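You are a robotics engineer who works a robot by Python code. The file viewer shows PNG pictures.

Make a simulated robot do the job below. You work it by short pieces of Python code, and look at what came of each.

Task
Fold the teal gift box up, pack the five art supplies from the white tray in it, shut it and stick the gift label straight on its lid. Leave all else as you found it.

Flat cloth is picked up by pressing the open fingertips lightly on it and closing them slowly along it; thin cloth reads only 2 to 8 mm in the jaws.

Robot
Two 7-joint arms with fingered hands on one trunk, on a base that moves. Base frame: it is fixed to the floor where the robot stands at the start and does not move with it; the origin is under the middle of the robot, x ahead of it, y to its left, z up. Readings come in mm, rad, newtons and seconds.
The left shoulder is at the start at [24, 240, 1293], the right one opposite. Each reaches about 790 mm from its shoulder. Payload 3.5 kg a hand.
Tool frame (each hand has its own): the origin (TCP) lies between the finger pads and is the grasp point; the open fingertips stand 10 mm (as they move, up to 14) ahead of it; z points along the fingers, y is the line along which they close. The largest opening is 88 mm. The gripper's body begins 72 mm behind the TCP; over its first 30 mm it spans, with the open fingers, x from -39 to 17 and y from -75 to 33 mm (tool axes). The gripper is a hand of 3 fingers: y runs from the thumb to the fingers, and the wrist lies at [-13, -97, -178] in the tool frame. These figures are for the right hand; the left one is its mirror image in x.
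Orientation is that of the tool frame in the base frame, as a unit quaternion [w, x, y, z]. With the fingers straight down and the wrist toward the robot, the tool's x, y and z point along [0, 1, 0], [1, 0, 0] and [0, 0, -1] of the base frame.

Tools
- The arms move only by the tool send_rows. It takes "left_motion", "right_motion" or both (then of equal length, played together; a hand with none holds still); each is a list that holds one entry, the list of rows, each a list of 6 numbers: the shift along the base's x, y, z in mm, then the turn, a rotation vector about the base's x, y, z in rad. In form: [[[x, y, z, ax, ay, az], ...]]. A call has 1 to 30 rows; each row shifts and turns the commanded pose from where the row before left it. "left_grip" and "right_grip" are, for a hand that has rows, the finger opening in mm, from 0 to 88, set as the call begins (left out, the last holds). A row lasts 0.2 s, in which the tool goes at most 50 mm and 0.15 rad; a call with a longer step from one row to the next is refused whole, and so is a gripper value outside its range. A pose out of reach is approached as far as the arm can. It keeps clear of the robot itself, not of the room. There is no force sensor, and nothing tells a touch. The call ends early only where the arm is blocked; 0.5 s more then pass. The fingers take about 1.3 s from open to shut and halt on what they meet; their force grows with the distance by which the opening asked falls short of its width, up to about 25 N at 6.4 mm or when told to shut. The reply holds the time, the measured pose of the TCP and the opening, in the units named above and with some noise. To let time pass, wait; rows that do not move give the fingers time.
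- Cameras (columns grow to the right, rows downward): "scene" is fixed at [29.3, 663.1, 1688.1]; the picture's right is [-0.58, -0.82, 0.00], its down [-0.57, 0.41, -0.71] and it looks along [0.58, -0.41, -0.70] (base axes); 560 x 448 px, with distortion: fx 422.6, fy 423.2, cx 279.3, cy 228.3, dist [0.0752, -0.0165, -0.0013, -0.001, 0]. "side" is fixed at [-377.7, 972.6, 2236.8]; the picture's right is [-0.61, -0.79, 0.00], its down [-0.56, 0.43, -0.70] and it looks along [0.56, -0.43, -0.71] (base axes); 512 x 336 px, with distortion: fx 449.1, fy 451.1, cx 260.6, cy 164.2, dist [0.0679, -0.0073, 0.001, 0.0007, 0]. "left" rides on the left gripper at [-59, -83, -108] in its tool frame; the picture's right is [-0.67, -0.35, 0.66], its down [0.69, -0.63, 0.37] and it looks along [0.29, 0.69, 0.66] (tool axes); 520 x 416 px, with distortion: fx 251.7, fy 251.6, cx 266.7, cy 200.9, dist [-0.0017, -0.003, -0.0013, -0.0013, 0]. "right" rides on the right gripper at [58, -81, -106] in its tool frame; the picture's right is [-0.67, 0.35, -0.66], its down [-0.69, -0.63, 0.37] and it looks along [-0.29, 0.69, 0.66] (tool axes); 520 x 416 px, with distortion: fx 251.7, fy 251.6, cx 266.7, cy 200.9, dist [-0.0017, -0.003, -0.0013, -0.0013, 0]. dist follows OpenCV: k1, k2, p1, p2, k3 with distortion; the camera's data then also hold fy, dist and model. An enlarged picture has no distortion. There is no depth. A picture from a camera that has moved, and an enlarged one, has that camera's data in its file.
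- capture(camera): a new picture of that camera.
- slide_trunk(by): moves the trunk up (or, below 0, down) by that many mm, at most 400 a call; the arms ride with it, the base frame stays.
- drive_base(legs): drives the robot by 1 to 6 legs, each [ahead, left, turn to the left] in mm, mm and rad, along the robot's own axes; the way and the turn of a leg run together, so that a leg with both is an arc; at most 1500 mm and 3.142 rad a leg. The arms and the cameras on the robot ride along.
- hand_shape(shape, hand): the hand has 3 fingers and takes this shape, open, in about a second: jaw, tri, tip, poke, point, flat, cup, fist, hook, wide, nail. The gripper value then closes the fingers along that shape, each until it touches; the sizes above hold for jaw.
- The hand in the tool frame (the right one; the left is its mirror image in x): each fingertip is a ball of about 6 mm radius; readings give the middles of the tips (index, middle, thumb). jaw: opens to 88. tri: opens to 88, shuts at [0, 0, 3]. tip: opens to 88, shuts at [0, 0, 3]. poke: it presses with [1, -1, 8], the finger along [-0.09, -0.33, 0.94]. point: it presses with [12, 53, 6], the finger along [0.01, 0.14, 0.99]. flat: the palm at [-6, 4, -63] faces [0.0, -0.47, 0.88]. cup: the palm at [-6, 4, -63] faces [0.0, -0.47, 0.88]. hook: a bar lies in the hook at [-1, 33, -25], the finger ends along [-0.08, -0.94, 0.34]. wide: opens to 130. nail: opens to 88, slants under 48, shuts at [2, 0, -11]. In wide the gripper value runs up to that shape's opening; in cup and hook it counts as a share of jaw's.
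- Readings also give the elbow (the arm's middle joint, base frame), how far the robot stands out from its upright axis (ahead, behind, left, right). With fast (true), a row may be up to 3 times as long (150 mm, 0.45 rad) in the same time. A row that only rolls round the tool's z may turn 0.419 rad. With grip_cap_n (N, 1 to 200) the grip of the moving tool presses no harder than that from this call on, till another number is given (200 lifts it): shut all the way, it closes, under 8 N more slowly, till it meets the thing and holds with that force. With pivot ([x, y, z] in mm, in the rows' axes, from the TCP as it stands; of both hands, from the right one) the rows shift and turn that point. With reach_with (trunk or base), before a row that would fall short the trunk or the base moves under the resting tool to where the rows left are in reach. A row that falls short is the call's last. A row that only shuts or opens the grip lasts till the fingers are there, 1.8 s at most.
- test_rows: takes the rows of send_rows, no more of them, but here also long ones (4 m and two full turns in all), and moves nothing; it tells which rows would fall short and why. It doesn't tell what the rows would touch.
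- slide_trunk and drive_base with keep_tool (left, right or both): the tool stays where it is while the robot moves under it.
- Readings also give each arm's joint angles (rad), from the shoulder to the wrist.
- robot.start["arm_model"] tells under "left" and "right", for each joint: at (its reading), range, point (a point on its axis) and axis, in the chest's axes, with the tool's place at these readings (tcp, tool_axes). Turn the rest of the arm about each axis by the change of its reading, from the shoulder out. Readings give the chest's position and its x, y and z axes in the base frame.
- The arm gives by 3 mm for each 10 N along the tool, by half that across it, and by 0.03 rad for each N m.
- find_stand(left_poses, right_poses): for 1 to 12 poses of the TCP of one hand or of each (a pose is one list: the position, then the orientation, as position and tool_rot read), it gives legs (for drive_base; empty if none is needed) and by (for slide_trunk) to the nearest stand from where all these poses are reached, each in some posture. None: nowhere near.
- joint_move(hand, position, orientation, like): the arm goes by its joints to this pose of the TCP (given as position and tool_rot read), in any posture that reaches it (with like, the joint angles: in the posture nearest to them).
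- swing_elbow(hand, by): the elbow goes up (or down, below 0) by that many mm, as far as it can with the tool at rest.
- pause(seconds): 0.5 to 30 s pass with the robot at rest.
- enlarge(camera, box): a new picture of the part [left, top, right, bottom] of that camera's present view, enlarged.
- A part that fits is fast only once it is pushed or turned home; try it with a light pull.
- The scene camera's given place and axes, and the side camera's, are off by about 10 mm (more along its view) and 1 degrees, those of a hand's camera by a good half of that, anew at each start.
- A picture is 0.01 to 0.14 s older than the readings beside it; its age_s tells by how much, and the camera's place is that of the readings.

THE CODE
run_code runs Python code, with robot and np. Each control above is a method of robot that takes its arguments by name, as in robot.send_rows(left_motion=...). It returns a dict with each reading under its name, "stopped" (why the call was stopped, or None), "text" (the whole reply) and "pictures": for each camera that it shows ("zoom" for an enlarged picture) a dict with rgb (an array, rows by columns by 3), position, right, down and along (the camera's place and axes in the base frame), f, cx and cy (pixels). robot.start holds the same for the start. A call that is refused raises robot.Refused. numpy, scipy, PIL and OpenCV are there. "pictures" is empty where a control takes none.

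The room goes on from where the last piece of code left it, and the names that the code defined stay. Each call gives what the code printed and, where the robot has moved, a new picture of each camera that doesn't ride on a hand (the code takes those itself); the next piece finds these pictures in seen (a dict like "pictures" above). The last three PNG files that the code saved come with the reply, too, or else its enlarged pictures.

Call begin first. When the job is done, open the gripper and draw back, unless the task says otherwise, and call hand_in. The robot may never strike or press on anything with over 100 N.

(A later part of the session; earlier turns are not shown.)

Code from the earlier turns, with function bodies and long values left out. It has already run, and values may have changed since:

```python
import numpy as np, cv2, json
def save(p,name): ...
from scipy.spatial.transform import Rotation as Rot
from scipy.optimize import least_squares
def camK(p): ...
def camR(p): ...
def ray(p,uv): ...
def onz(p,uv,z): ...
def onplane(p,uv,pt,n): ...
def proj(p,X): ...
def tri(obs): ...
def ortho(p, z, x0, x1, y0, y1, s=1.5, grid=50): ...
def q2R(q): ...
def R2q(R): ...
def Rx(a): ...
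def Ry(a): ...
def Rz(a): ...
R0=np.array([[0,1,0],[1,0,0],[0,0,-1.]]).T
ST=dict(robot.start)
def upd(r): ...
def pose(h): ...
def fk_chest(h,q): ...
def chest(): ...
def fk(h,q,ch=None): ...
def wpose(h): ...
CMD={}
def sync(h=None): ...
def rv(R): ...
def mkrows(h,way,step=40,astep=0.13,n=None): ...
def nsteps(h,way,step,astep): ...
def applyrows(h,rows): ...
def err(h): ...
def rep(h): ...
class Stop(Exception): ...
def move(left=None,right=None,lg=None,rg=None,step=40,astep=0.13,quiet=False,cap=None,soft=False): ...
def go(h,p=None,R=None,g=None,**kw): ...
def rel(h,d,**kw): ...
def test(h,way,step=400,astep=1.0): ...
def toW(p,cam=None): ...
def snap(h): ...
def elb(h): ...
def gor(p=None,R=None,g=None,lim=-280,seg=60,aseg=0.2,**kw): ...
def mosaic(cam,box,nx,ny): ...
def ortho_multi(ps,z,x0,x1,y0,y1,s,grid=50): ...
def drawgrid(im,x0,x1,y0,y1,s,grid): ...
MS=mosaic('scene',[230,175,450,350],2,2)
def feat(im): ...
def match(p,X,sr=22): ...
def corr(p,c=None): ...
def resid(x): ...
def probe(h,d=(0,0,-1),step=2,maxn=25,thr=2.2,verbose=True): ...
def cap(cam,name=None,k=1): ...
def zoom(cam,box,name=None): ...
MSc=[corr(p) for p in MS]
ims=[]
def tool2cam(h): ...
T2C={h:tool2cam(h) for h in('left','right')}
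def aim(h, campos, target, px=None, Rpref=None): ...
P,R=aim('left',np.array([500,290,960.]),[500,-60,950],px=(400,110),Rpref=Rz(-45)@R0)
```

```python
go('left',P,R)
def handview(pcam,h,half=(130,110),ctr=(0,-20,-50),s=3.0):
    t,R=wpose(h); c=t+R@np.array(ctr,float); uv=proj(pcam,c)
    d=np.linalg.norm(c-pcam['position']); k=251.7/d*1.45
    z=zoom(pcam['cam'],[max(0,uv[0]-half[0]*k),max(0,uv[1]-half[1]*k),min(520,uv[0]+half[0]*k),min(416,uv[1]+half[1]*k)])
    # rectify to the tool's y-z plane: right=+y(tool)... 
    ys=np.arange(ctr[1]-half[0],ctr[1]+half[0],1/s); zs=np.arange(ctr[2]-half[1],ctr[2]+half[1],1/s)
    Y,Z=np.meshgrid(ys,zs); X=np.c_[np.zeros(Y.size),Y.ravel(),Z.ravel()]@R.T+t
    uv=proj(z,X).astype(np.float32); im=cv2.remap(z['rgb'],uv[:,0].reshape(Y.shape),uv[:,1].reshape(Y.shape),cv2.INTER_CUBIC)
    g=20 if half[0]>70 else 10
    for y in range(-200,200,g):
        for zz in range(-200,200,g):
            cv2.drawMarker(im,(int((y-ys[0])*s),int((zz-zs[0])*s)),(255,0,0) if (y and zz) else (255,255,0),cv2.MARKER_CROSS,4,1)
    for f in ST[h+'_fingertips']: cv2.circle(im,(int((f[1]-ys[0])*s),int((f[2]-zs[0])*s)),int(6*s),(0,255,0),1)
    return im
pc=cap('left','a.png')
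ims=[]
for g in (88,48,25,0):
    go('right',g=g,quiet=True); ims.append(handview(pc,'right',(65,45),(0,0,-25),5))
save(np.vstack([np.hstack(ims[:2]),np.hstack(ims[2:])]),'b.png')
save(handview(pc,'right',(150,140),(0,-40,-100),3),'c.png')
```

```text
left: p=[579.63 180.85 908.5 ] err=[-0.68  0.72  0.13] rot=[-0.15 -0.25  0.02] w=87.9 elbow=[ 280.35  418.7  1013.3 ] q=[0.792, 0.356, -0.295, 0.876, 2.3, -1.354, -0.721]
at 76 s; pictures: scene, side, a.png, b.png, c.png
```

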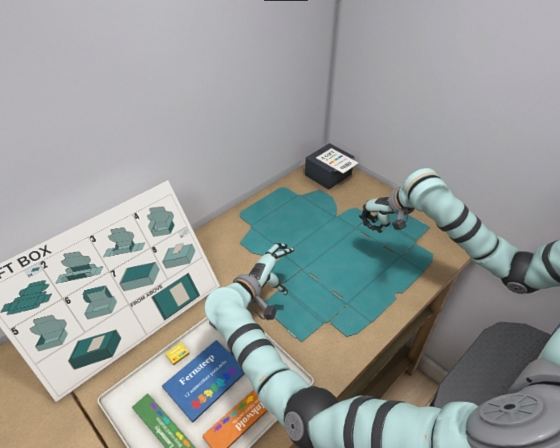

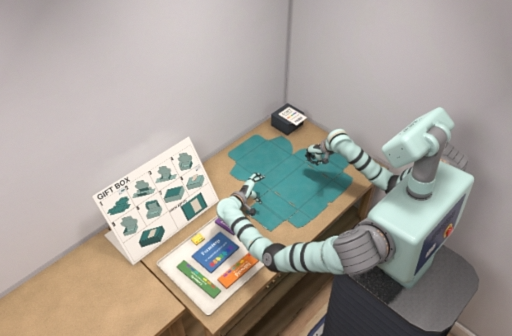

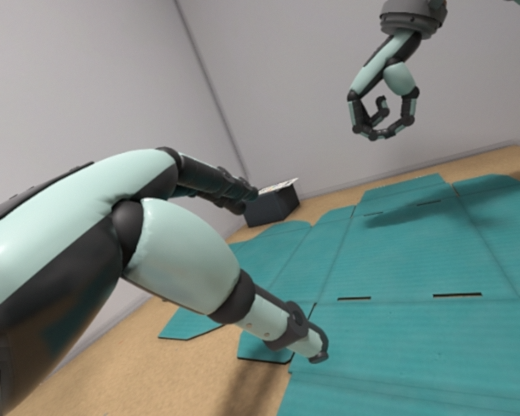

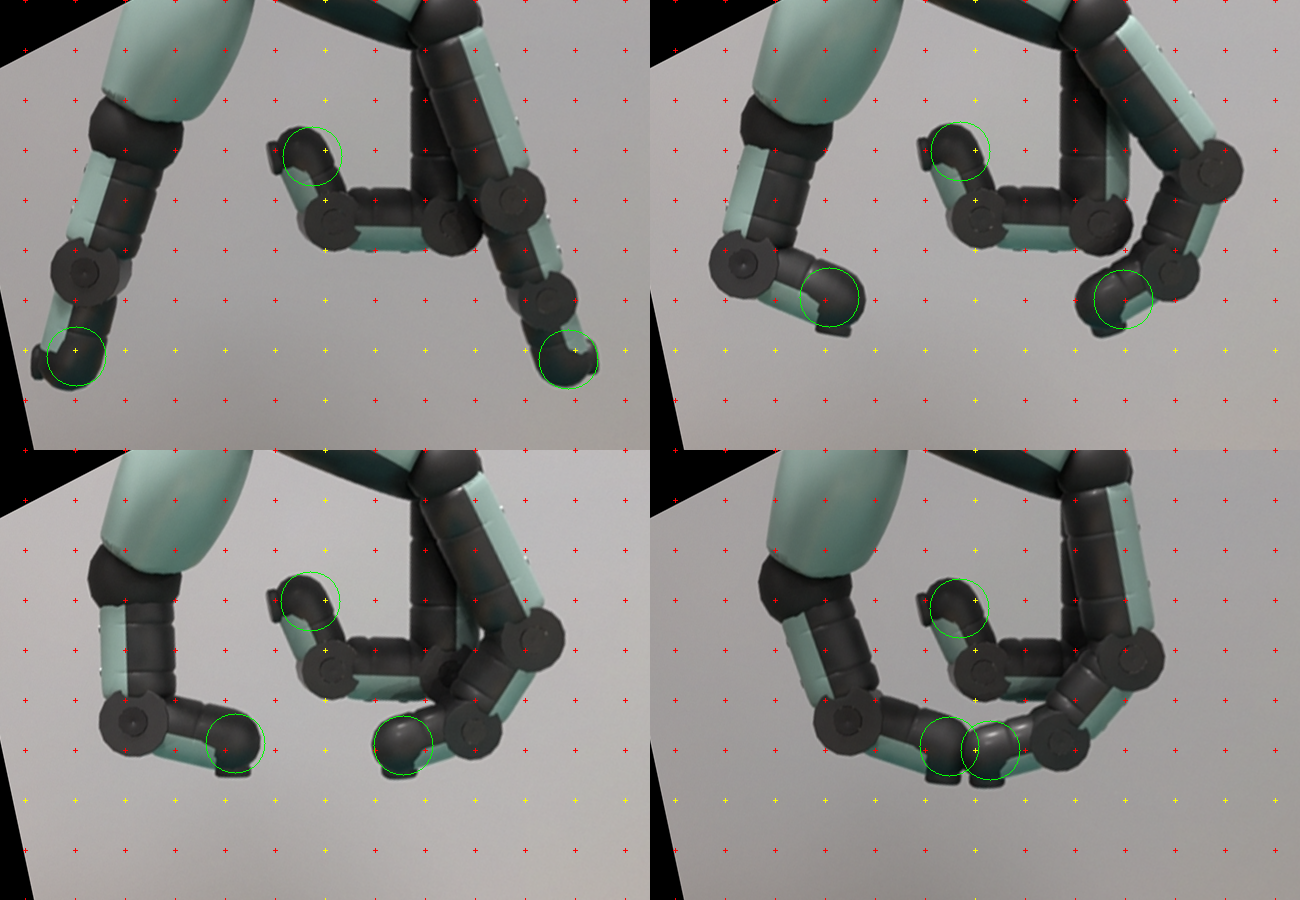

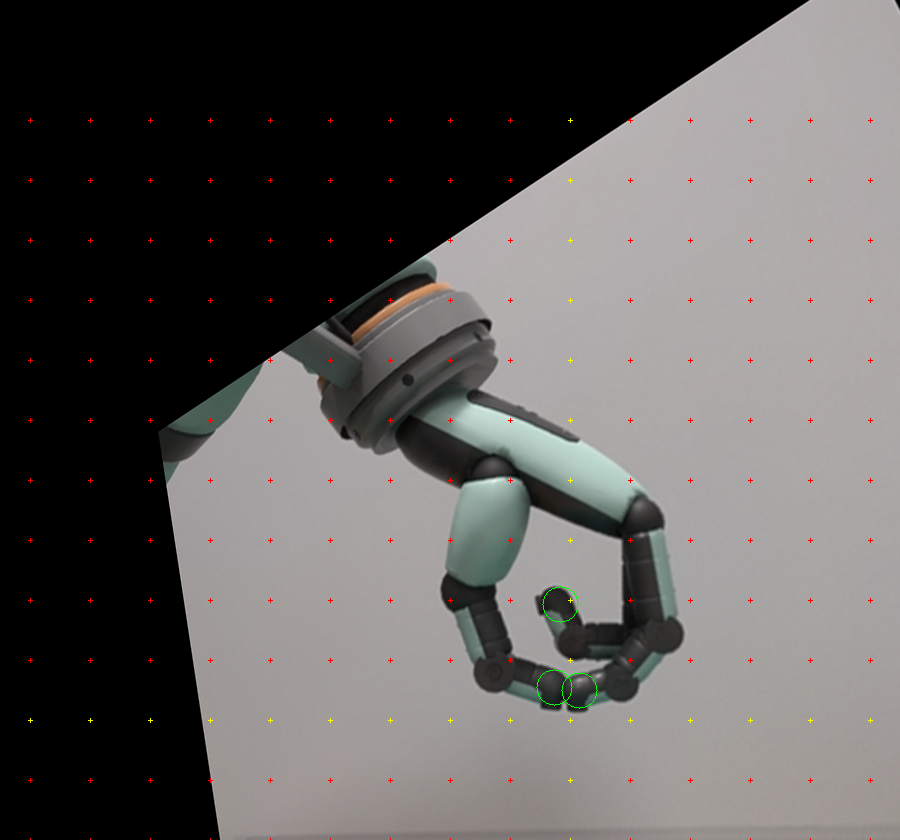

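```python
ims=[];SH={}
for sh,g in (('point',None),('poke',None),('flat',None),('hook',None),('hook',0),('wide',None),('tip',30),('tip',0),('jaw',88),('jaw',40),('jaw',10),('jaw',0)):
    if ST['right_shape']!=sh: upd(robot.hand_shape(shape=sh,hand='right'))
    if g is not None: go('right',g=g,quiet=True)
    else: upd(robot.pause(seconds=0.8))
    print(sh,g,ST['right_fingertips'],ST['right_gripper_width'])
    im=handview(pc,'right',(100,70),(0,10,-50),2.2); cv2.putText(im,f'{sh} {g}',(5,300),0,0.6,(0,0,255),2); ims.append(im)
save(np.vstack([np.hstack(ims[i:i+3]) for i in range(0,12,3)]),'a.png')
```

```text
point None [[11.5, 49.6, 1.4], [-7.8, -5.9, -49.4], [14.4, 26.0, -22.5]] 0.0
poke None [[1.7, 0.9, 3.0], [-6.6, -3.5, -39.3], [4.9, -1.6, -33.9]] 0.0
flat None [[9.9, 78.0, -16.5], [-8.9, 88.4, -16.0], [34.5, 48.2, -38.4]] 0.0
hook None [[5.8, 27.4, -14.4], [-7.9, 31.6, -8.5], [40.9, 41.0, -35.3]] 39.9
hook 0 [[6.4, 2.4, -46.2], [-7.8, 2.1, -43.5], [36.2, 43.0, -36.1]] 0.0
wide None [[5.0, 70.1, -11.6], [-9.5, 69.7, -10.3], [1.2, -70.6, -13.7]] 129.1
tip 30 [[0.5, 20.8, 4.2], [-7.0, -4.3, -38.9], [0.3, -21.1, 3.0]] 28.5
tip 0 [[1.3, 1.3, 3.0], [-7.1, -2.9, -42.0], [-3.6, -3.3, 1.4]] 0.0
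jaw 88 [[4.7, 44.8, 4.2], [-8.8, 48.5, 3.2], [0.3, -50.0, 1.5]] 80.8
jaw 40 [[5.1, 25.3, 3.5], [-9.4, 26.5, 3.1], [0.1, -26.1, 3.1]] 39.1
jaw 10 [[4.8, 7.9, 2.1], [-9.2, 9.9, 1.9], [-0.2, -6.4, 1.0]] 9.4
jaw 0 [[4.3, 2.9, 2.8], [-9.0, 3.4, 1.3], [-1.4, -2.5, 1.6]] 0.1
at 99 s; pictures: scene, side, a.png
```

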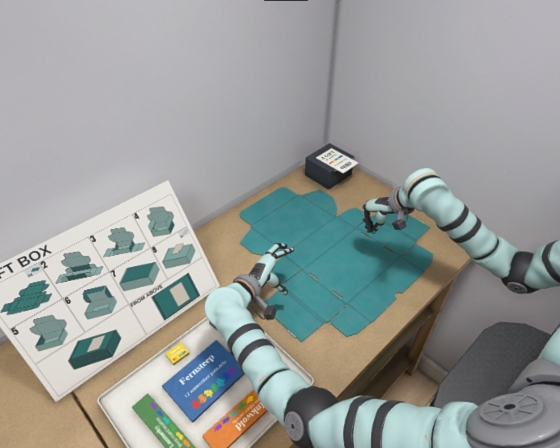

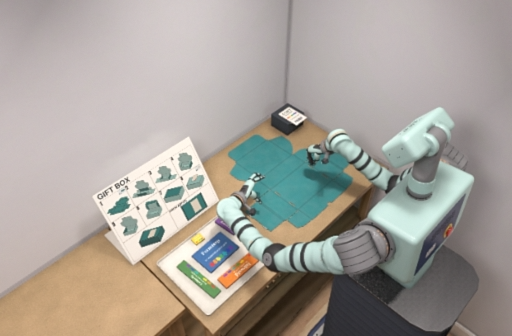

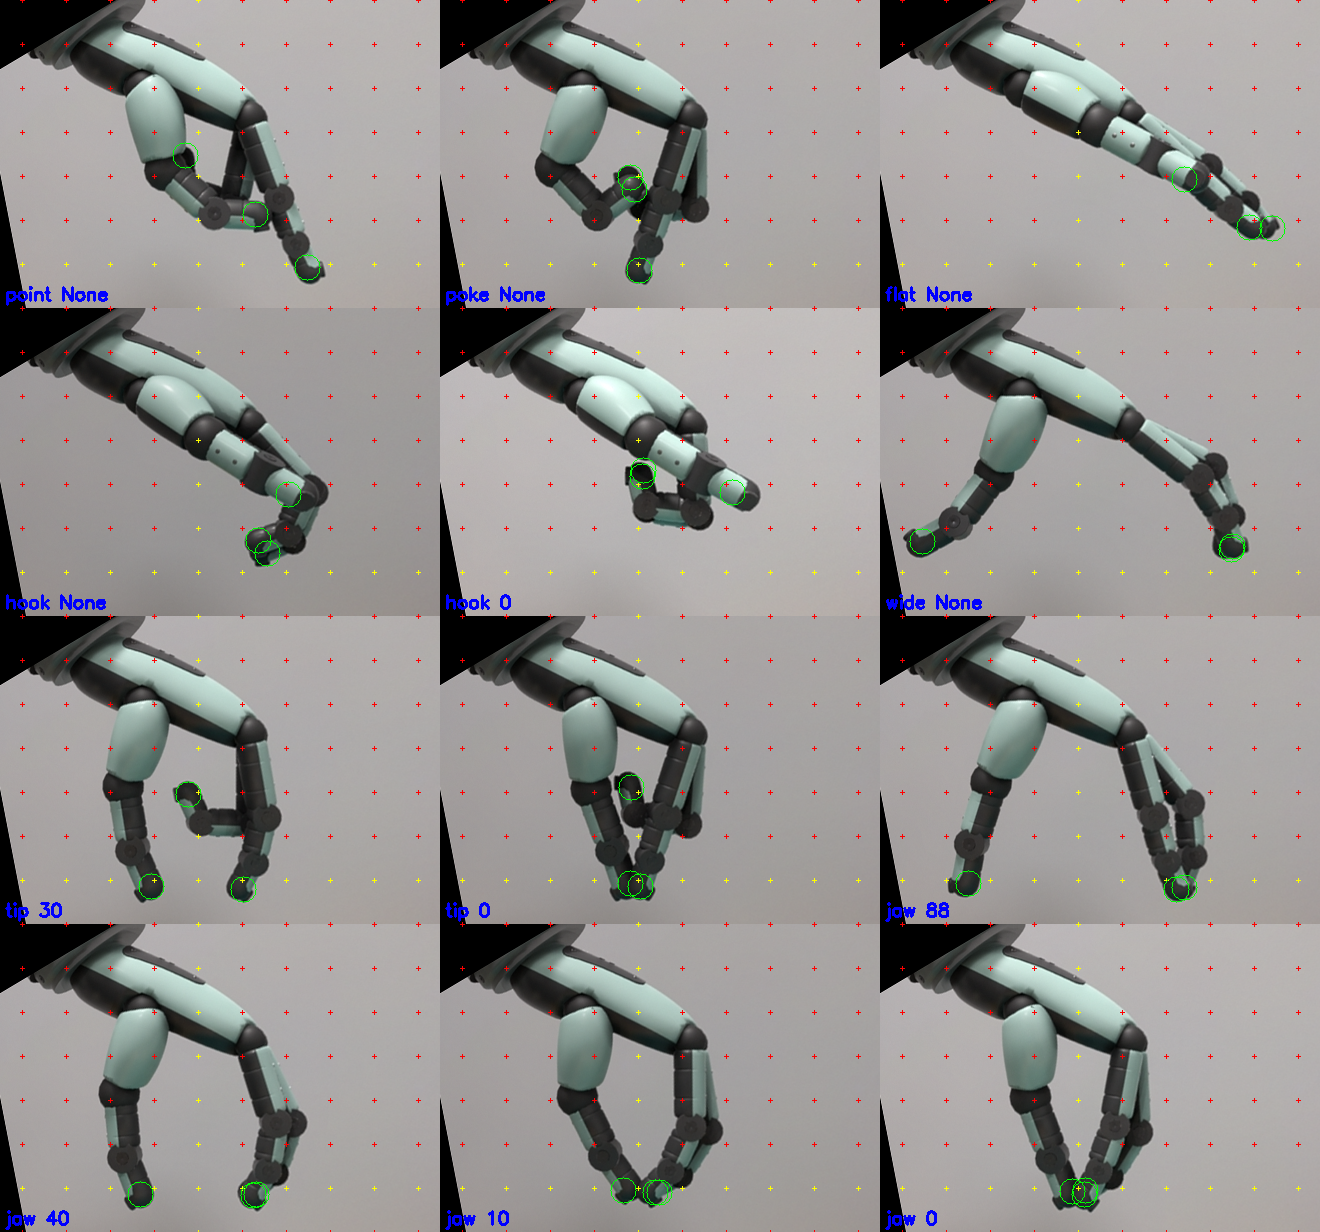

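```python
def shape(h,s,wait=0.6):
    upd(robot.hand_shape(shape=s,hand=h)); upd(robot.pause(seconds=wait))
def tips(h):
    p,R=wpose(h); return np.array(ST[h+'_fingertips'])@R.T+p
def at(pt,R,off): return np.array(pt,float)-R@np.array(off,float)
shape('right','nail'); go('right',g=45,quiet=True)
Rn=Ry(-10)@R0
print(ST['right_fingertips'])
gor(at([365,-90,860],Rn,ST['right_fingertips'][2]),Rn)
RL=Rz(-35)@R0
go('left',[560,60,900],RL,g=0)
go('left',[560,40,822]); probe('left',maxn=10)
print(tips('left'),tips('right'))
cap('left','a.png');cap('right','b.png')
```

```text
[[0.4, 28.6, -10.6], [-6.9, -3.1, -38.7], [0.0, -29.4, -11.0]]
right: p=[397.19 -95.91 853.4 ] err=[ 1.32 -5.91 -0.87] rot=[ 0.18 -0.11 -0.02] w=43.4 elbow=[  24.55 -230.48  927.6 ] q=[-0.07, 0.393, -0.314, 2.274, 0.396, -1.473, 0.916]
left: p=[559.9   60.15 903.5 ] err=[-0.1   0.15  3.5 ] rot=[0.06 0.15 0.17] w=11.6 elbow=[ 320.72  362.29 1056.  ] q=[1.038, 0.26, -0.867, 1.333, 1.0, -1.347, 0.846]
left: p=[560.73  39.16 825.8 ] err=[ 0.73 -0.84  3.8 ] rot=[0.06 0.15 0.17] w=0.1 elbow=[ 304.26  328.65 1035.3 ] q=[0.998, 0.14, -0.935, 1.075, 0.85, -1.091, 0.735]
[(823.8, 3.8)]
[[556.38  37.74 821.71]
 [565.94  46.93 821.69]
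 [561.28  41.28 824.  ]] [[ 424.09  -95.08  869.22]
 [ 387.98 -102.47  891.33]
 [ 366.91  -95.42  859.51]]
at 110 s; pictures: scene, side, a.png, b.png
```

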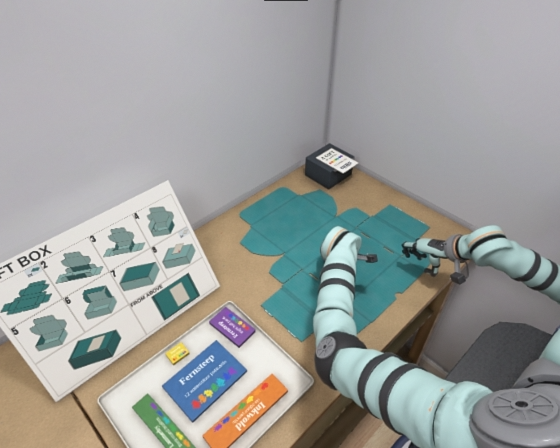

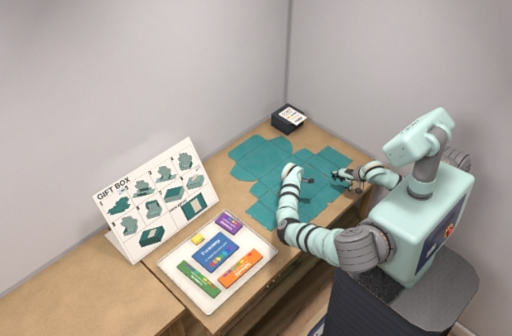

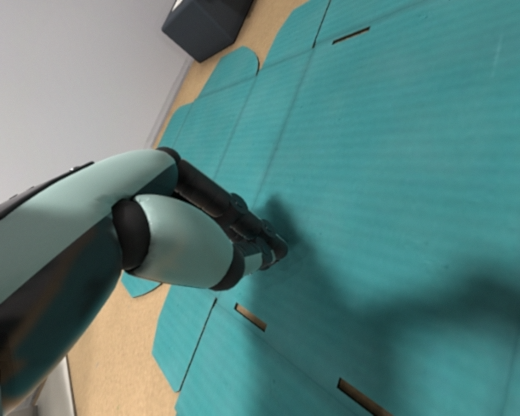

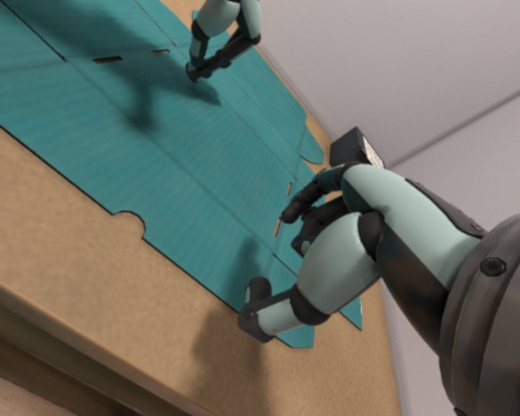

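```python
def fine(h,p=None,R=None,**kw):
    p=CMD[h][0] if p is None else np.array(p,float); R=CMD[h][1] if R is None else R
    (gor(p,R,**kw) if h=='right' else go(h,p,R,**kw))
    upd(robot.pause(seconds=0.5)); sync(h); go(h,p,R,quiet=True)
sync('left'); probe('left',maxn=12,thr=2.0); print(tips('left'))
fine('right',at([372,-90,820],Rn,ST['right_fingertips'][2]),Rn)
probe('right',maxn=10,step=1.5,thr=1.6); print(tips('right'),ST['right_fingertips'])
zoom('right',[190,230,320,360],'b.png');
```

```text
[(820.9, -0.9), (817.1, -2.7), (815.5, -2.3), (812.7, -3.1), (811.4, -2.4), (811.1, -0.7), (810.9, 1.1), (812.1, 4.3)]
[[554.39  38.58 809.97]
 [563.98  47.74 810.03]
 [559.29  42.1  812.3 ]]
right: p=[405.3  -93.25 813.6 ] err=[ 2.44 -3.25 -0.67] rot=[ 0.18 -0.11 -0.02] w=43.4 elbow=[  23.85 -231.68  923.8 ] q=[-0.077, 0.396, -0.356, 2.135, 0.291, -1.297, 0.897]
[(813.5, 0.73), (811.4, 0.13), (810.6, 0.83), (808.8, 0.53), (807.7, 0.93), (806.6, 1.33), (803.2, -0.57), (802.0, -0.27), (801.8, 1.03), (801.4, 2.13)]
[[426.88 -87.02 816.82]
 [390.77 -94.41 838.93]
 [371.46 -87.06 807.52]] [[0.4, 28.6, -10.6], [-6.9, -3.1, -38.7], [0.3, -27.6, -11.1]]
at 122 s; pictures: scene, side, b.png
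```

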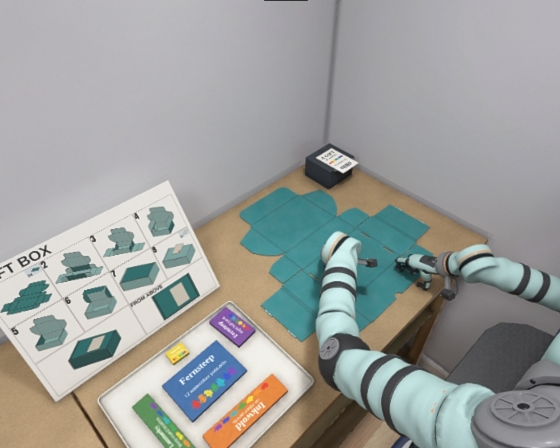

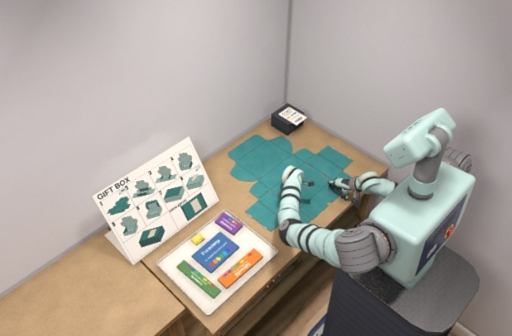

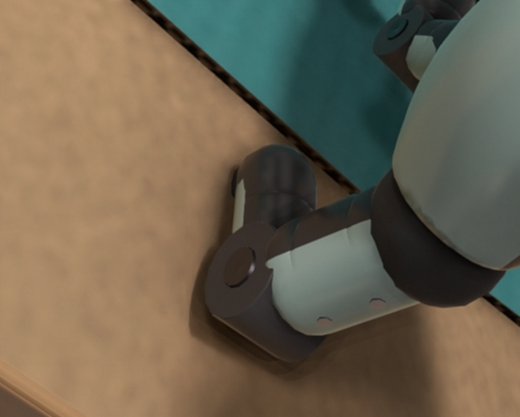

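```python
ims=[]
for i in range(6):
    rel('right',[3,0,0],quiet=True); print(tips('right')[2],ST['right_fingertips'][2],err('right')[0],tips('left')[0])
    if i>=2: ims.append(zoom('right',[190,230,320,360])['rgb'])
save(np.hstack(ims),'a.png')
```

```text
[371.15 -87.73 807.16] [0.3, -30.2, -11.5] [-2.97  1.99  1.83] [554.3   38.59 809.97]
[374.74 -85.49 806.13] [1.2, -30.2, -10.7] [-2.53  3.27  1.53] [554.3   38.59 809.97]
[377.47 -86.32 806.34] [0.6, -29.5, -11.0] [-3.44  3.04  1.33] [554.3   38.59 809.97]
[380.83 -86.86 806.84] [0.6, -29.5, -11.0] [-3.08  2.51  1.83] [554.3   38.59 809.97]
[382.33 -86.46 805.75] [0.3, -30.0, -11.2] [-4.05  3.2   0.63] [554.21  38.71 809.97]
[383.86 -87.13 806.32] [-0.3, -30.2, -11.1] [-5.34  3.13  1.33] [554.05  38.94 809.96]
at 125 s; pictures: scene, side
```

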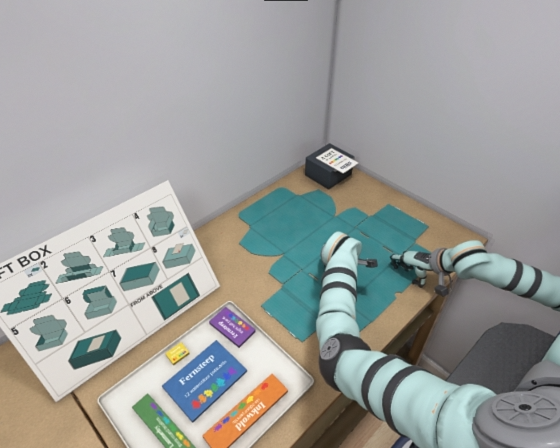

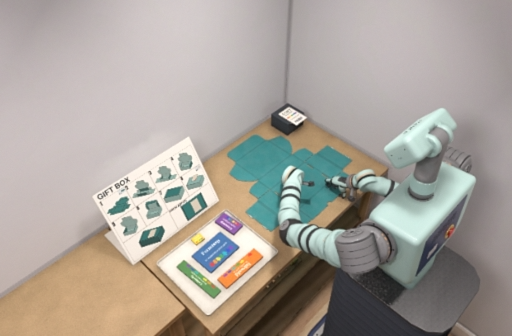

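```python
def sheet(ims,name,n=2):
    ims=[i['rgb'] if isinstance(i,dict) else i for i in ims]
    h=max(i.shape[0] for i in ims);w=max(i.shape[1] for i in ims)
    out=np.zeros((h*((len(ims)+n-1)//n),w*min(n,len(ims)),3),np.uint8)
    for k,i in enumerate(ims): out[(k//n)*h:(k//n)*h+i.shape[0],(k%n)*w:(k%n)*w+i.shape[1]]=i
    save(out,name)
sheet(ims,'a.png'); cap('right','b.png');
```

```text
at 125 s; pictures: a.png, b.png
```

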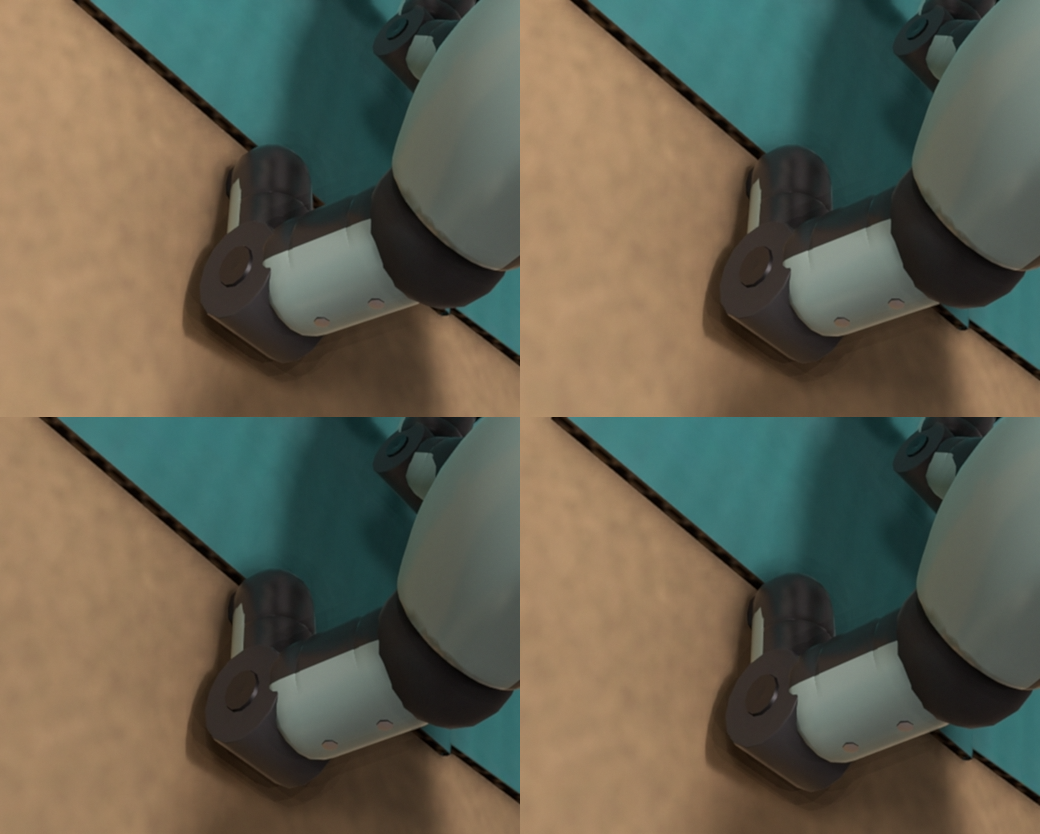

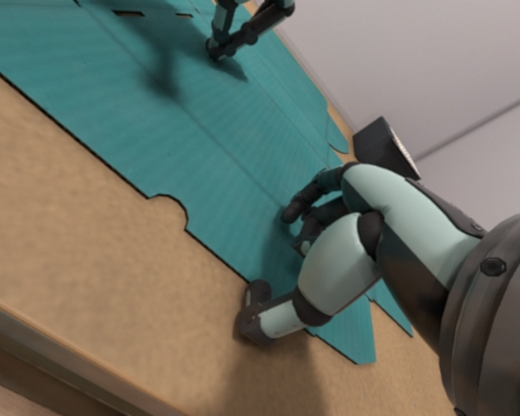

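```python
ims=[]
for i in range(4):
    rel('right',[0.5,0,2.5],quiet=True); print(tips('right')[2],ST['right_fingertips'][2],err('right')[0],tips('left')[0])
    ims.append(zoom('right',[150,180,320,360])['rgb'])
sheet(ims,'a.png'); cap('right','b.png');
```

```text
[388.02 -85.95 807.76] [0.1, -29.4, -11.1] [-2.47  3.91  0.13] [554.44  38.87 809.97]
[387.84 -86.85 809.62] [0.6, -29.1, -11.3] [-3.39  2.56 -0.67] [554.74  38.83 809.97]
[389.11 -86.54 812.02] [0.6, -29.1, -11.3] [-2.63  2.87 -0.77] [554.82  38.71 809.97]
[388.27 -87.27 814.32] [0.6, -29.1, -11.3] [-3.96  2.09 -0.97] [554.9   38.6  809.97]
at 127 s; pictures: scene, side, a.png, b.png
```

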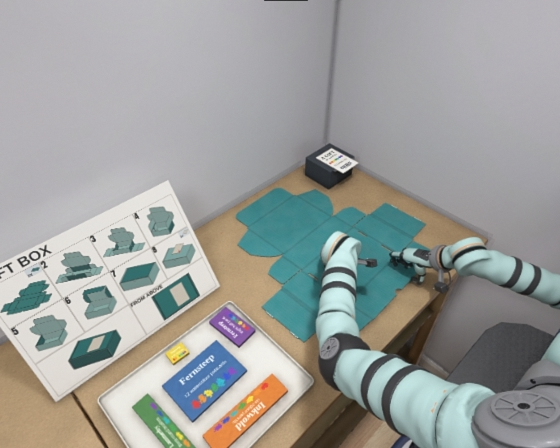

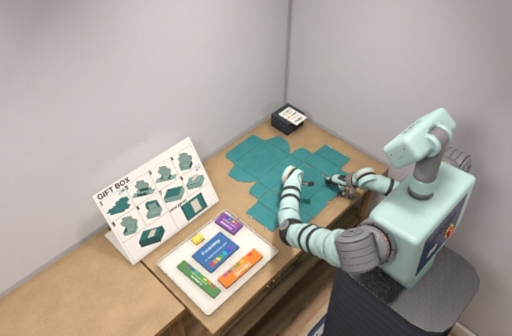

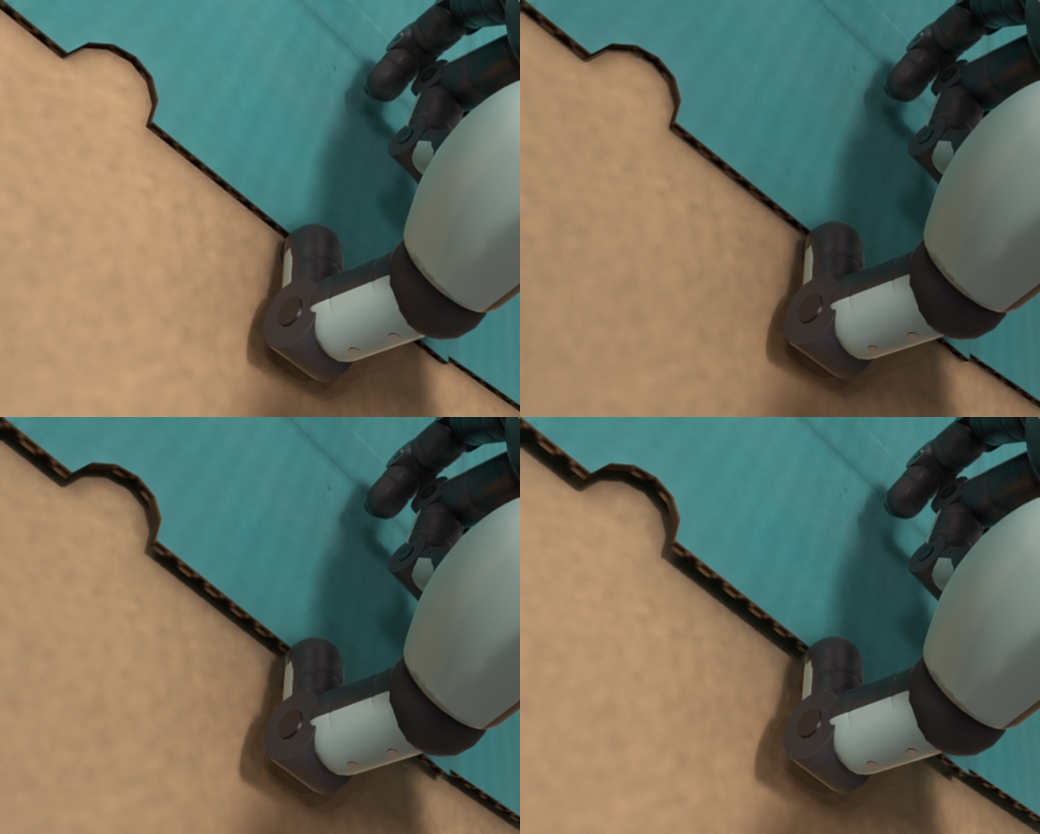

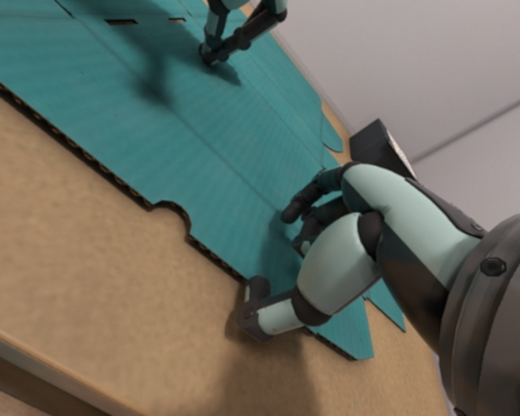

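```python
p0=CMD['right'][0].copy(); th0=np.radians(4)
ims=[]
for th in (10,16,22,28,35):
    t=np.radians(th)
    go('right',p0+75*np.array([np.cos(th0)-np.cos(t),0,np.sin(t)-np.sin(th0)]),quiet=True,step=4); print(th,tips('right')[2],ST['right_fingertips'][2],err('right')[0])
    ims.append(zoom('right',[150,180,320,360])['rgb'])
sheet(ims,'a.png',3); cap('right','b.png');zoom('scene',[300,220,460,350],'c.png');
```

```text
10 [391.63 -87.8  823.53] [0.3, -28.8, -11.5] [-1.81  1.9   0.24]
16 [393.98 -89.59 830.73] [0.3, -28.8, -11.5] [-1.22  0.11 -0.21]
22 [397.03 -87.64 837.63] [0.3, -28.8, -11.5] [-0.74  2.06 -0.74]
28 [399.59 -87.44 846.63] [0.3, -28.8, -11.5] [-1.49  2.26  1.15]
35 [404.78 -87.25 852.73] [0.3, -28.8, -11.5] [-1.08  2.45 -0.56]
at 132 s; pictures: scene, side, a.png, b.png, c.png
```

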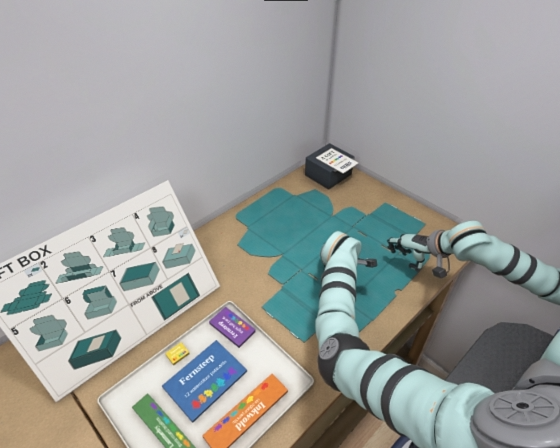

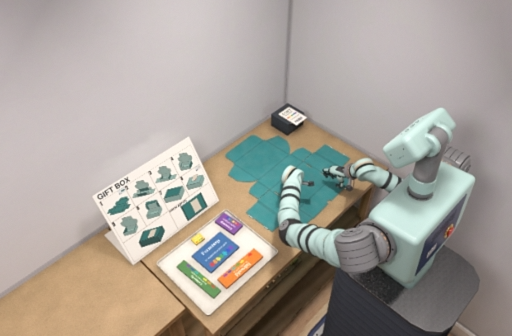

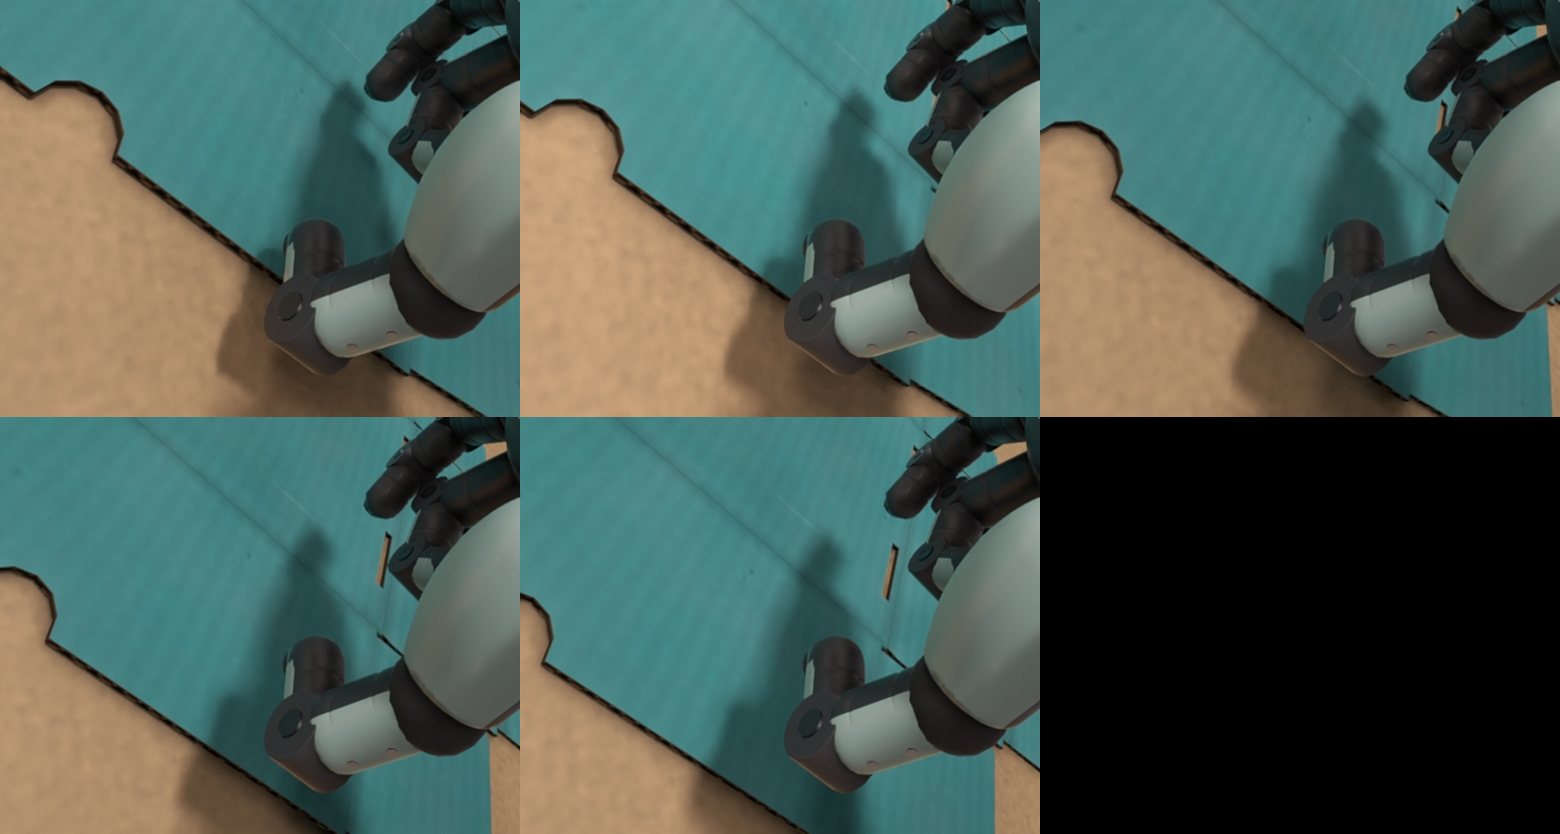

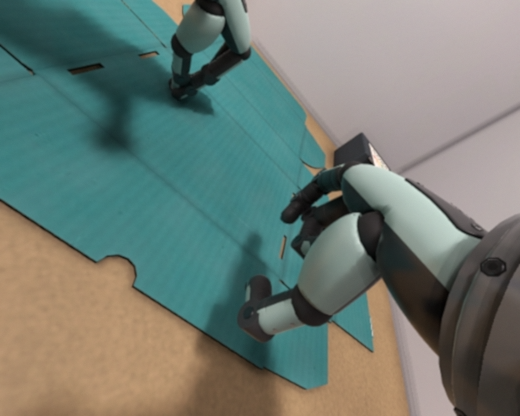

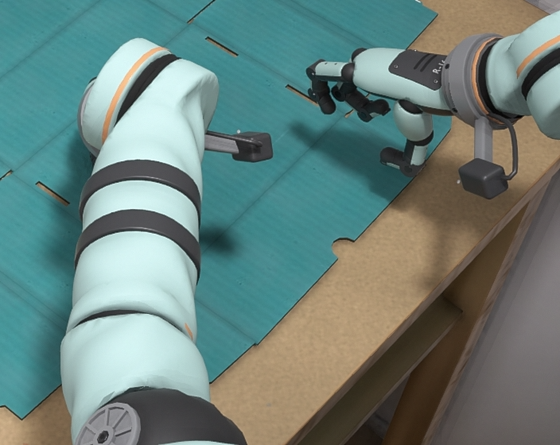

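```python
# blank model: flat coords about the base centre, x toward the back, y to the left
A_=76.75;B_=115.5;ZT=803.0
def mir(P): return [(x,-y) for x,y in P]
PAN={}
def addp(n,parent,h0,h1,poly): PAN[n]=dict(parent=parent,h0=np.array([*h0,-1.5]),h1=np.array([*h1,-1.5]),poly=np.array([(x,y,0) for x,y in poly],float))
addp('base',None,(0,0),(0,1),[(-A_,-B_),(-A_,B_),(A_,B_),(A_,-B_)])
addp('F','base',(-A_,0),(-A_,1),[(-A_,-112.5),(-151.7,-112.5),(-151.7,-11),(-141,-5),(-141,5),(-151.7,11),(-151.7,112.5),(-A_,112.5)])
addp('B','base',(A_,1),(A_,0),[(A_,-112.5),(151.7,-112.5),(151.7,112.5),(A_,112.5)])
addp('lid','B',(151.7,1),(151.7,0),[(151.7,-104.7),(301.2,-104.7),(301.2,104.7),(151.7,104.7)])
addp('T','lid',(301.2,1),(301.2,0),[(301.2,-100),(352,-100),(365,-94),(370.3,-80),(370.3,80),(365,94),(352,100),(301.2,100)])
for s,n in((1,'L'),(-1,'R')):
    m=(lambda P:P) if s>0 else mir
    def hl(y): return ((0,s*y),(s,s*y))
    addp('eF'+n,'F',*hl(112.5),m([(-79,112.5),(-79,180),(-84,184.7),(-134,184.7),(-147,159),(-150,112.5)]))
    addp('eB'+n,'B',*hl(112.5),m([(79,112.5),(79,180),(84,184.7),(134,184.7),(147,159),(150,112.5)]))
    addp('o'+n,'base',*hl(B_),m([(-78,B_),(-78,190.5),(78,190.5),(78,B_)]))
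    addp('s'+n,'o'+n,*hl(190.5),m([(-74,190.5),(-74,197),(74,197),(74,190.5)]))
    addp('i'+n,'s'+n,*hl(197),m([(-74,197),(-71,270),(-54,270),(-53,273),(-27,273),(-26,270),(26,270),(27,273),(53,273),(54,270),(71,270),(74,197)]))
    addp('d'+n,'lid',*hl(104.7),m([(154,104.7),(157,121),(175,143),(216,170.3),(271,170.3),(294,104.7)]))
BOX=dict(x=537.75,y=-26.5,yaw=0.0)
def panT(n,B=None):
    B=BOX if B is None else B; p=PAN[n]
    if p['parent'] is None:
        T=np.eye(4);T[:3,:3]=Rz(B['yaw'])@Ry(B.get('pitch',0))@Rx(B.get('roll',0));T[:3,3]=[B['x'],B['y'],B.get('z',ZT)];return T
    a=p['h1']-p['h0'];a/=np.linalg.norm(a);R=Rot.from_rotvec(a*np.radians(B.get(n,0))).as_matrix()
    T=np.eye(4);T[:3,:3]=R;T[:3,3]=p['h0']-R@p['h0'];return panT(p['parent'],B)@T
def bp(n,xy,z=0,B=None,**kw):
    B=dict(BOX if B is None else B,**kw); T=panT(n,B); return T[:3,:3]@np.array([xy[0],xy[1],z],float)+T[:3,3]
def overlay(p,B=None,k=1,only=None):
    im=np.ascontiguousarray(cv2.resize(p['rgb'],None,fx=k,fy=k,interpolation=cv2.INTER_CUBIC))
    for n,pa in PAN.items():
        if only and n not in only: continue
        T=panT(n,B); X=pa['poly']@T[:3,:3].T+T[:3,3]
        for i in range(len(X)):
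            seg=np.linspace(X[i],X[(i+1)%len(X)],6); uv=proj(p,seg)
            for a,b in zip(uv[:-1],uv[1:]):
                if abs(a).max()<5000 and abs(b).max()<5000: cv2.line(im,tuple(int(round(t*16)) for t in (a+.5)*k-.5),tuple(int(round(t*16)) for t in (b+.5)*k-.5),(255,60,60),1,cv2.LINE_AA,4)
    return im
def fitbox(obs,keys,B=None,apply=True):
    B=dict(BOX if B is None else B)
    def f(x):
        b=dict(B,**dict(zip(keys,x))); return np.concatenate([proj(p,bp(n,xy,B=b))-np.array(uv) for p,n,xy,uv in obs])
    s=least_squares(f,[B.get(k,ZT if k=='z' else 0) for k in keys]); res=dict(zip(keys,np.round(s.x,1).tolist()))
    print(res,'resid',np.round(s.fun,1))
    if apply: BOX.update(res)
    return res
print(bp('F',(-150,0),F=90),bp('B',(150,0),B=dict(BOX,B=90)),bp('oL',(0,190),oL=90),bp('oR',(0,-190),oR=90))
rel('right',[0,0,40]); rel('left',[0,0,50]); shape('right','jaw'); go('right',g=0)
BOX.update(x=542,y=-27,yaw=3)
z=zoom('scene',[230,175,450,350]); save(overlay(z,k=2),'a.png')
```

```text
[462.5  -26.5  874.75] [613.   -26.5  874.75] [537.75  87.5  876.  ] [ 537.75 -140.5   876.  ]
right: p=[433.41 -87.07 888.6 ] err=[-2.83  2.93  1.54] rot=[0.15 0.06 0.46] w=44.6 elbow=[  73.14 -213.88  922.9 ] q=[0.084, 0.333, -0.262, 2.241, 0.515, -1.646, 0.916]
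left: p=[560.52  41.02 856.2 ] err=[-0.45  0.37 -1.6 ] rot=[ 0.04 -0.11 -0.16] w=0.1 elbow=[ 310.5   333.53 1041.4 ] q=[1.009, 0.166, -0.899, 1.173, 0.887, -1.201, 0.778]
right: p=[433.37 -87.98 886.9 ] err=[-2.87  2.02 -0.16] rot=[0.08 0.14 0.45] w=0.0 elbow=[  73.14 -213.88  922.9 ] q=[0.082, 0.333, -0.262, 2.243, 0.515, -1.648, 0.916]
at 138 s; pictures: scene, side, a.png
```

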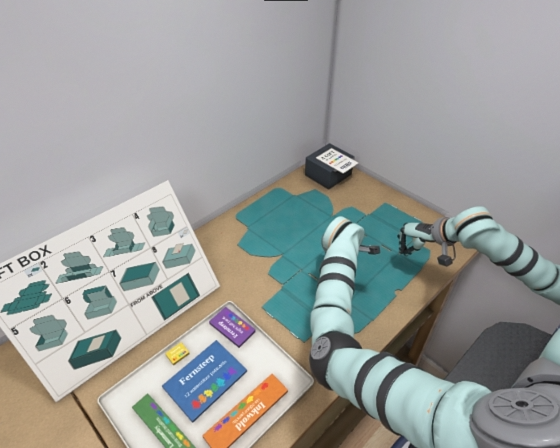

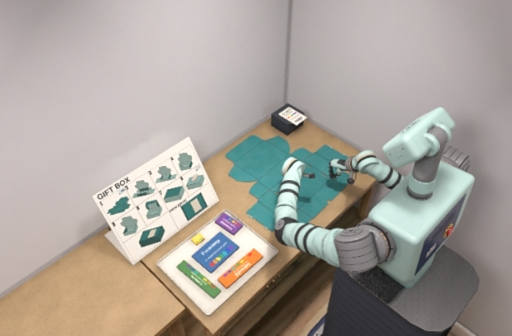

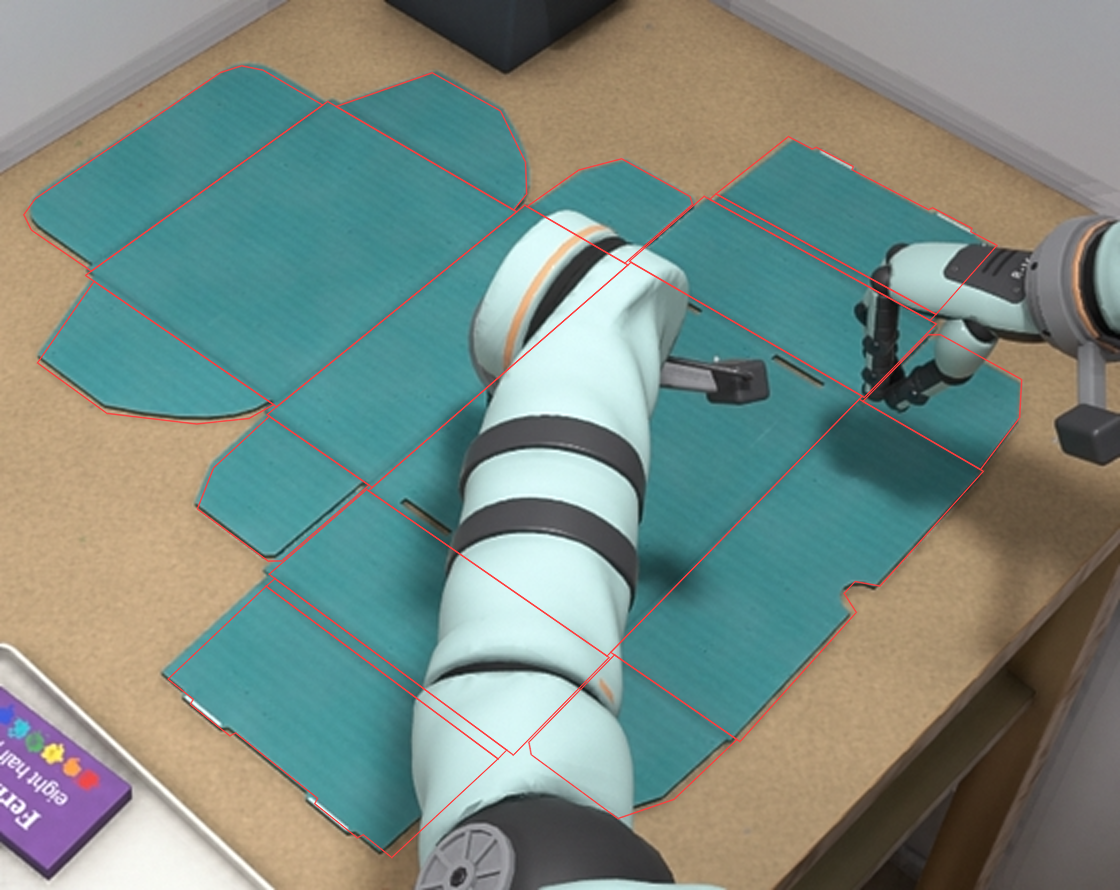

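```python
RR=Rz(30)@R0; RL=Rz(-30)@R0
sync()
gor([560,-105,850],RR); go('left',[560,55,850],RL)
fine('right',[560,-105,818],RR); fine('left',[560,55,818],RL)
move(left=[([560,55,809.5],RL)],right=[([560,-105,809.5],RR)],step=3)
print(tips('left'),tips('right'))
# box-frame transfer
def boxmap(p,B0,B1):
    c0=np.array([B0['x'],B0['y'],0]);c1=np.array([B1['x'],B1['y'],0]);return c1+Rz(B1['yaw']-B0['yaw'])@(np.array(p)-c0)
B0=dict(BOX);B1=dict(BOX,x=460,y=-15,yaw=0)
pL=boxmap(CMD['left'][0],B0,B1);pR=boxmap(CMD['right'][0],B0,B1)
move(left=[(pL,RL)],right=[(pR,RR)],step=10)
BOX.update(B1)
z=zoom('scene',[240,185,470,370]); save(overlay(z,k=2),'a.png')
```

```text
right: p=[ 558.93 -104.52  849.3 ] err=[-1.07  0.48 -0.7 ] rot=[ 0.28 -0.19 -0.08] w=0.0 elbow=[ 210.69 -255.1   984.5 ] q=[0.532, 0.538, -0.295, 1.529, 1.122, -1.36, 0.241]
left: p=[557.5   53.95 848.  ] err=[-2.5  -1.05 -2.  ] rot=[-0.36 -0.3  -0.19] w=0.1 elbow=[ 302.39  345.65 1028.9 ] q=[0.963, 0.187, -0.892, 1.227, 0.819, -1.234, 0.888]
right: p=[ 558.56 -105.58  816.7 ] err=[-1.44 -0.58 -1.3 ] rot=[ 0.28 -0.19 -0.08] w=0.0 elbow=[ 203.88 -248.86  980.4 ] q=[0.511, 0.51, -0.311, 1.449, 1.075, -1.257, 0.157]
left: p=[559.14  54.7  816.  ] err=[-0.86 -0.3  -2.  ] rot=[-0.26 -0.25 -0.19] w=0.1 elbow=[ 297.73  336.67 1027.3 ] q=[0.944, 0.157, -0.918, 1.126, 0.768, -1.119, 0.838]
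left: p=[560.76  55.36 811.9 ] err=[0.76 0.36 2.4 ] rot=[0.1  0.05 0.22] w=0.1 elbow=[ 296.49  333.93 1025.4 ] q=[0.948, 0.143, -0.92, 1.093, 0.761, -1.108, 0.833]
right: p=[ 563.47 -103.32  811.  ] err=[3.47 1.68 1.5 ] rot=[-0.29 -0.22 -0.08] w=0.0 elbow=[ 208.8  -247.82  982.5 ] q=[0.525, 0.499, -0.319, 1.415, 1.063, -1.241, 0.143]
[[556.46  52.07 809.8 ]
 [565.17  62.06 809.81]
 [561.02  56.02 812.1 ]] [[ 558.24 -100.23  808.76]
 [ 567.66 -111.19  808.96]
 [ 564.88 -104.35  811.71]]
left: p=[482.85  67.8  811.8 ] err=[0.58 1.85 2.3 ] rot=[0.21 0.1  0.38] w=0.1 elbow=[263.34 377.76 988.  ] q=[0.764, 0.25, -0.962, 1.506, 0.688, -1.339, 1.054]
right: p=[476.11 -91.1  810.5 ] err=[2.22 2.73 1.  ] rot=[-0.22 -0.12 -0.18] w=0.0 elbow=[ 137.69 -266.62  952.2 ] q=[0.281, 0.534, -0.318, 1.794, 0.986, -1.337, 0.319]
at 150 s; pictures: scene, side, a.png
```

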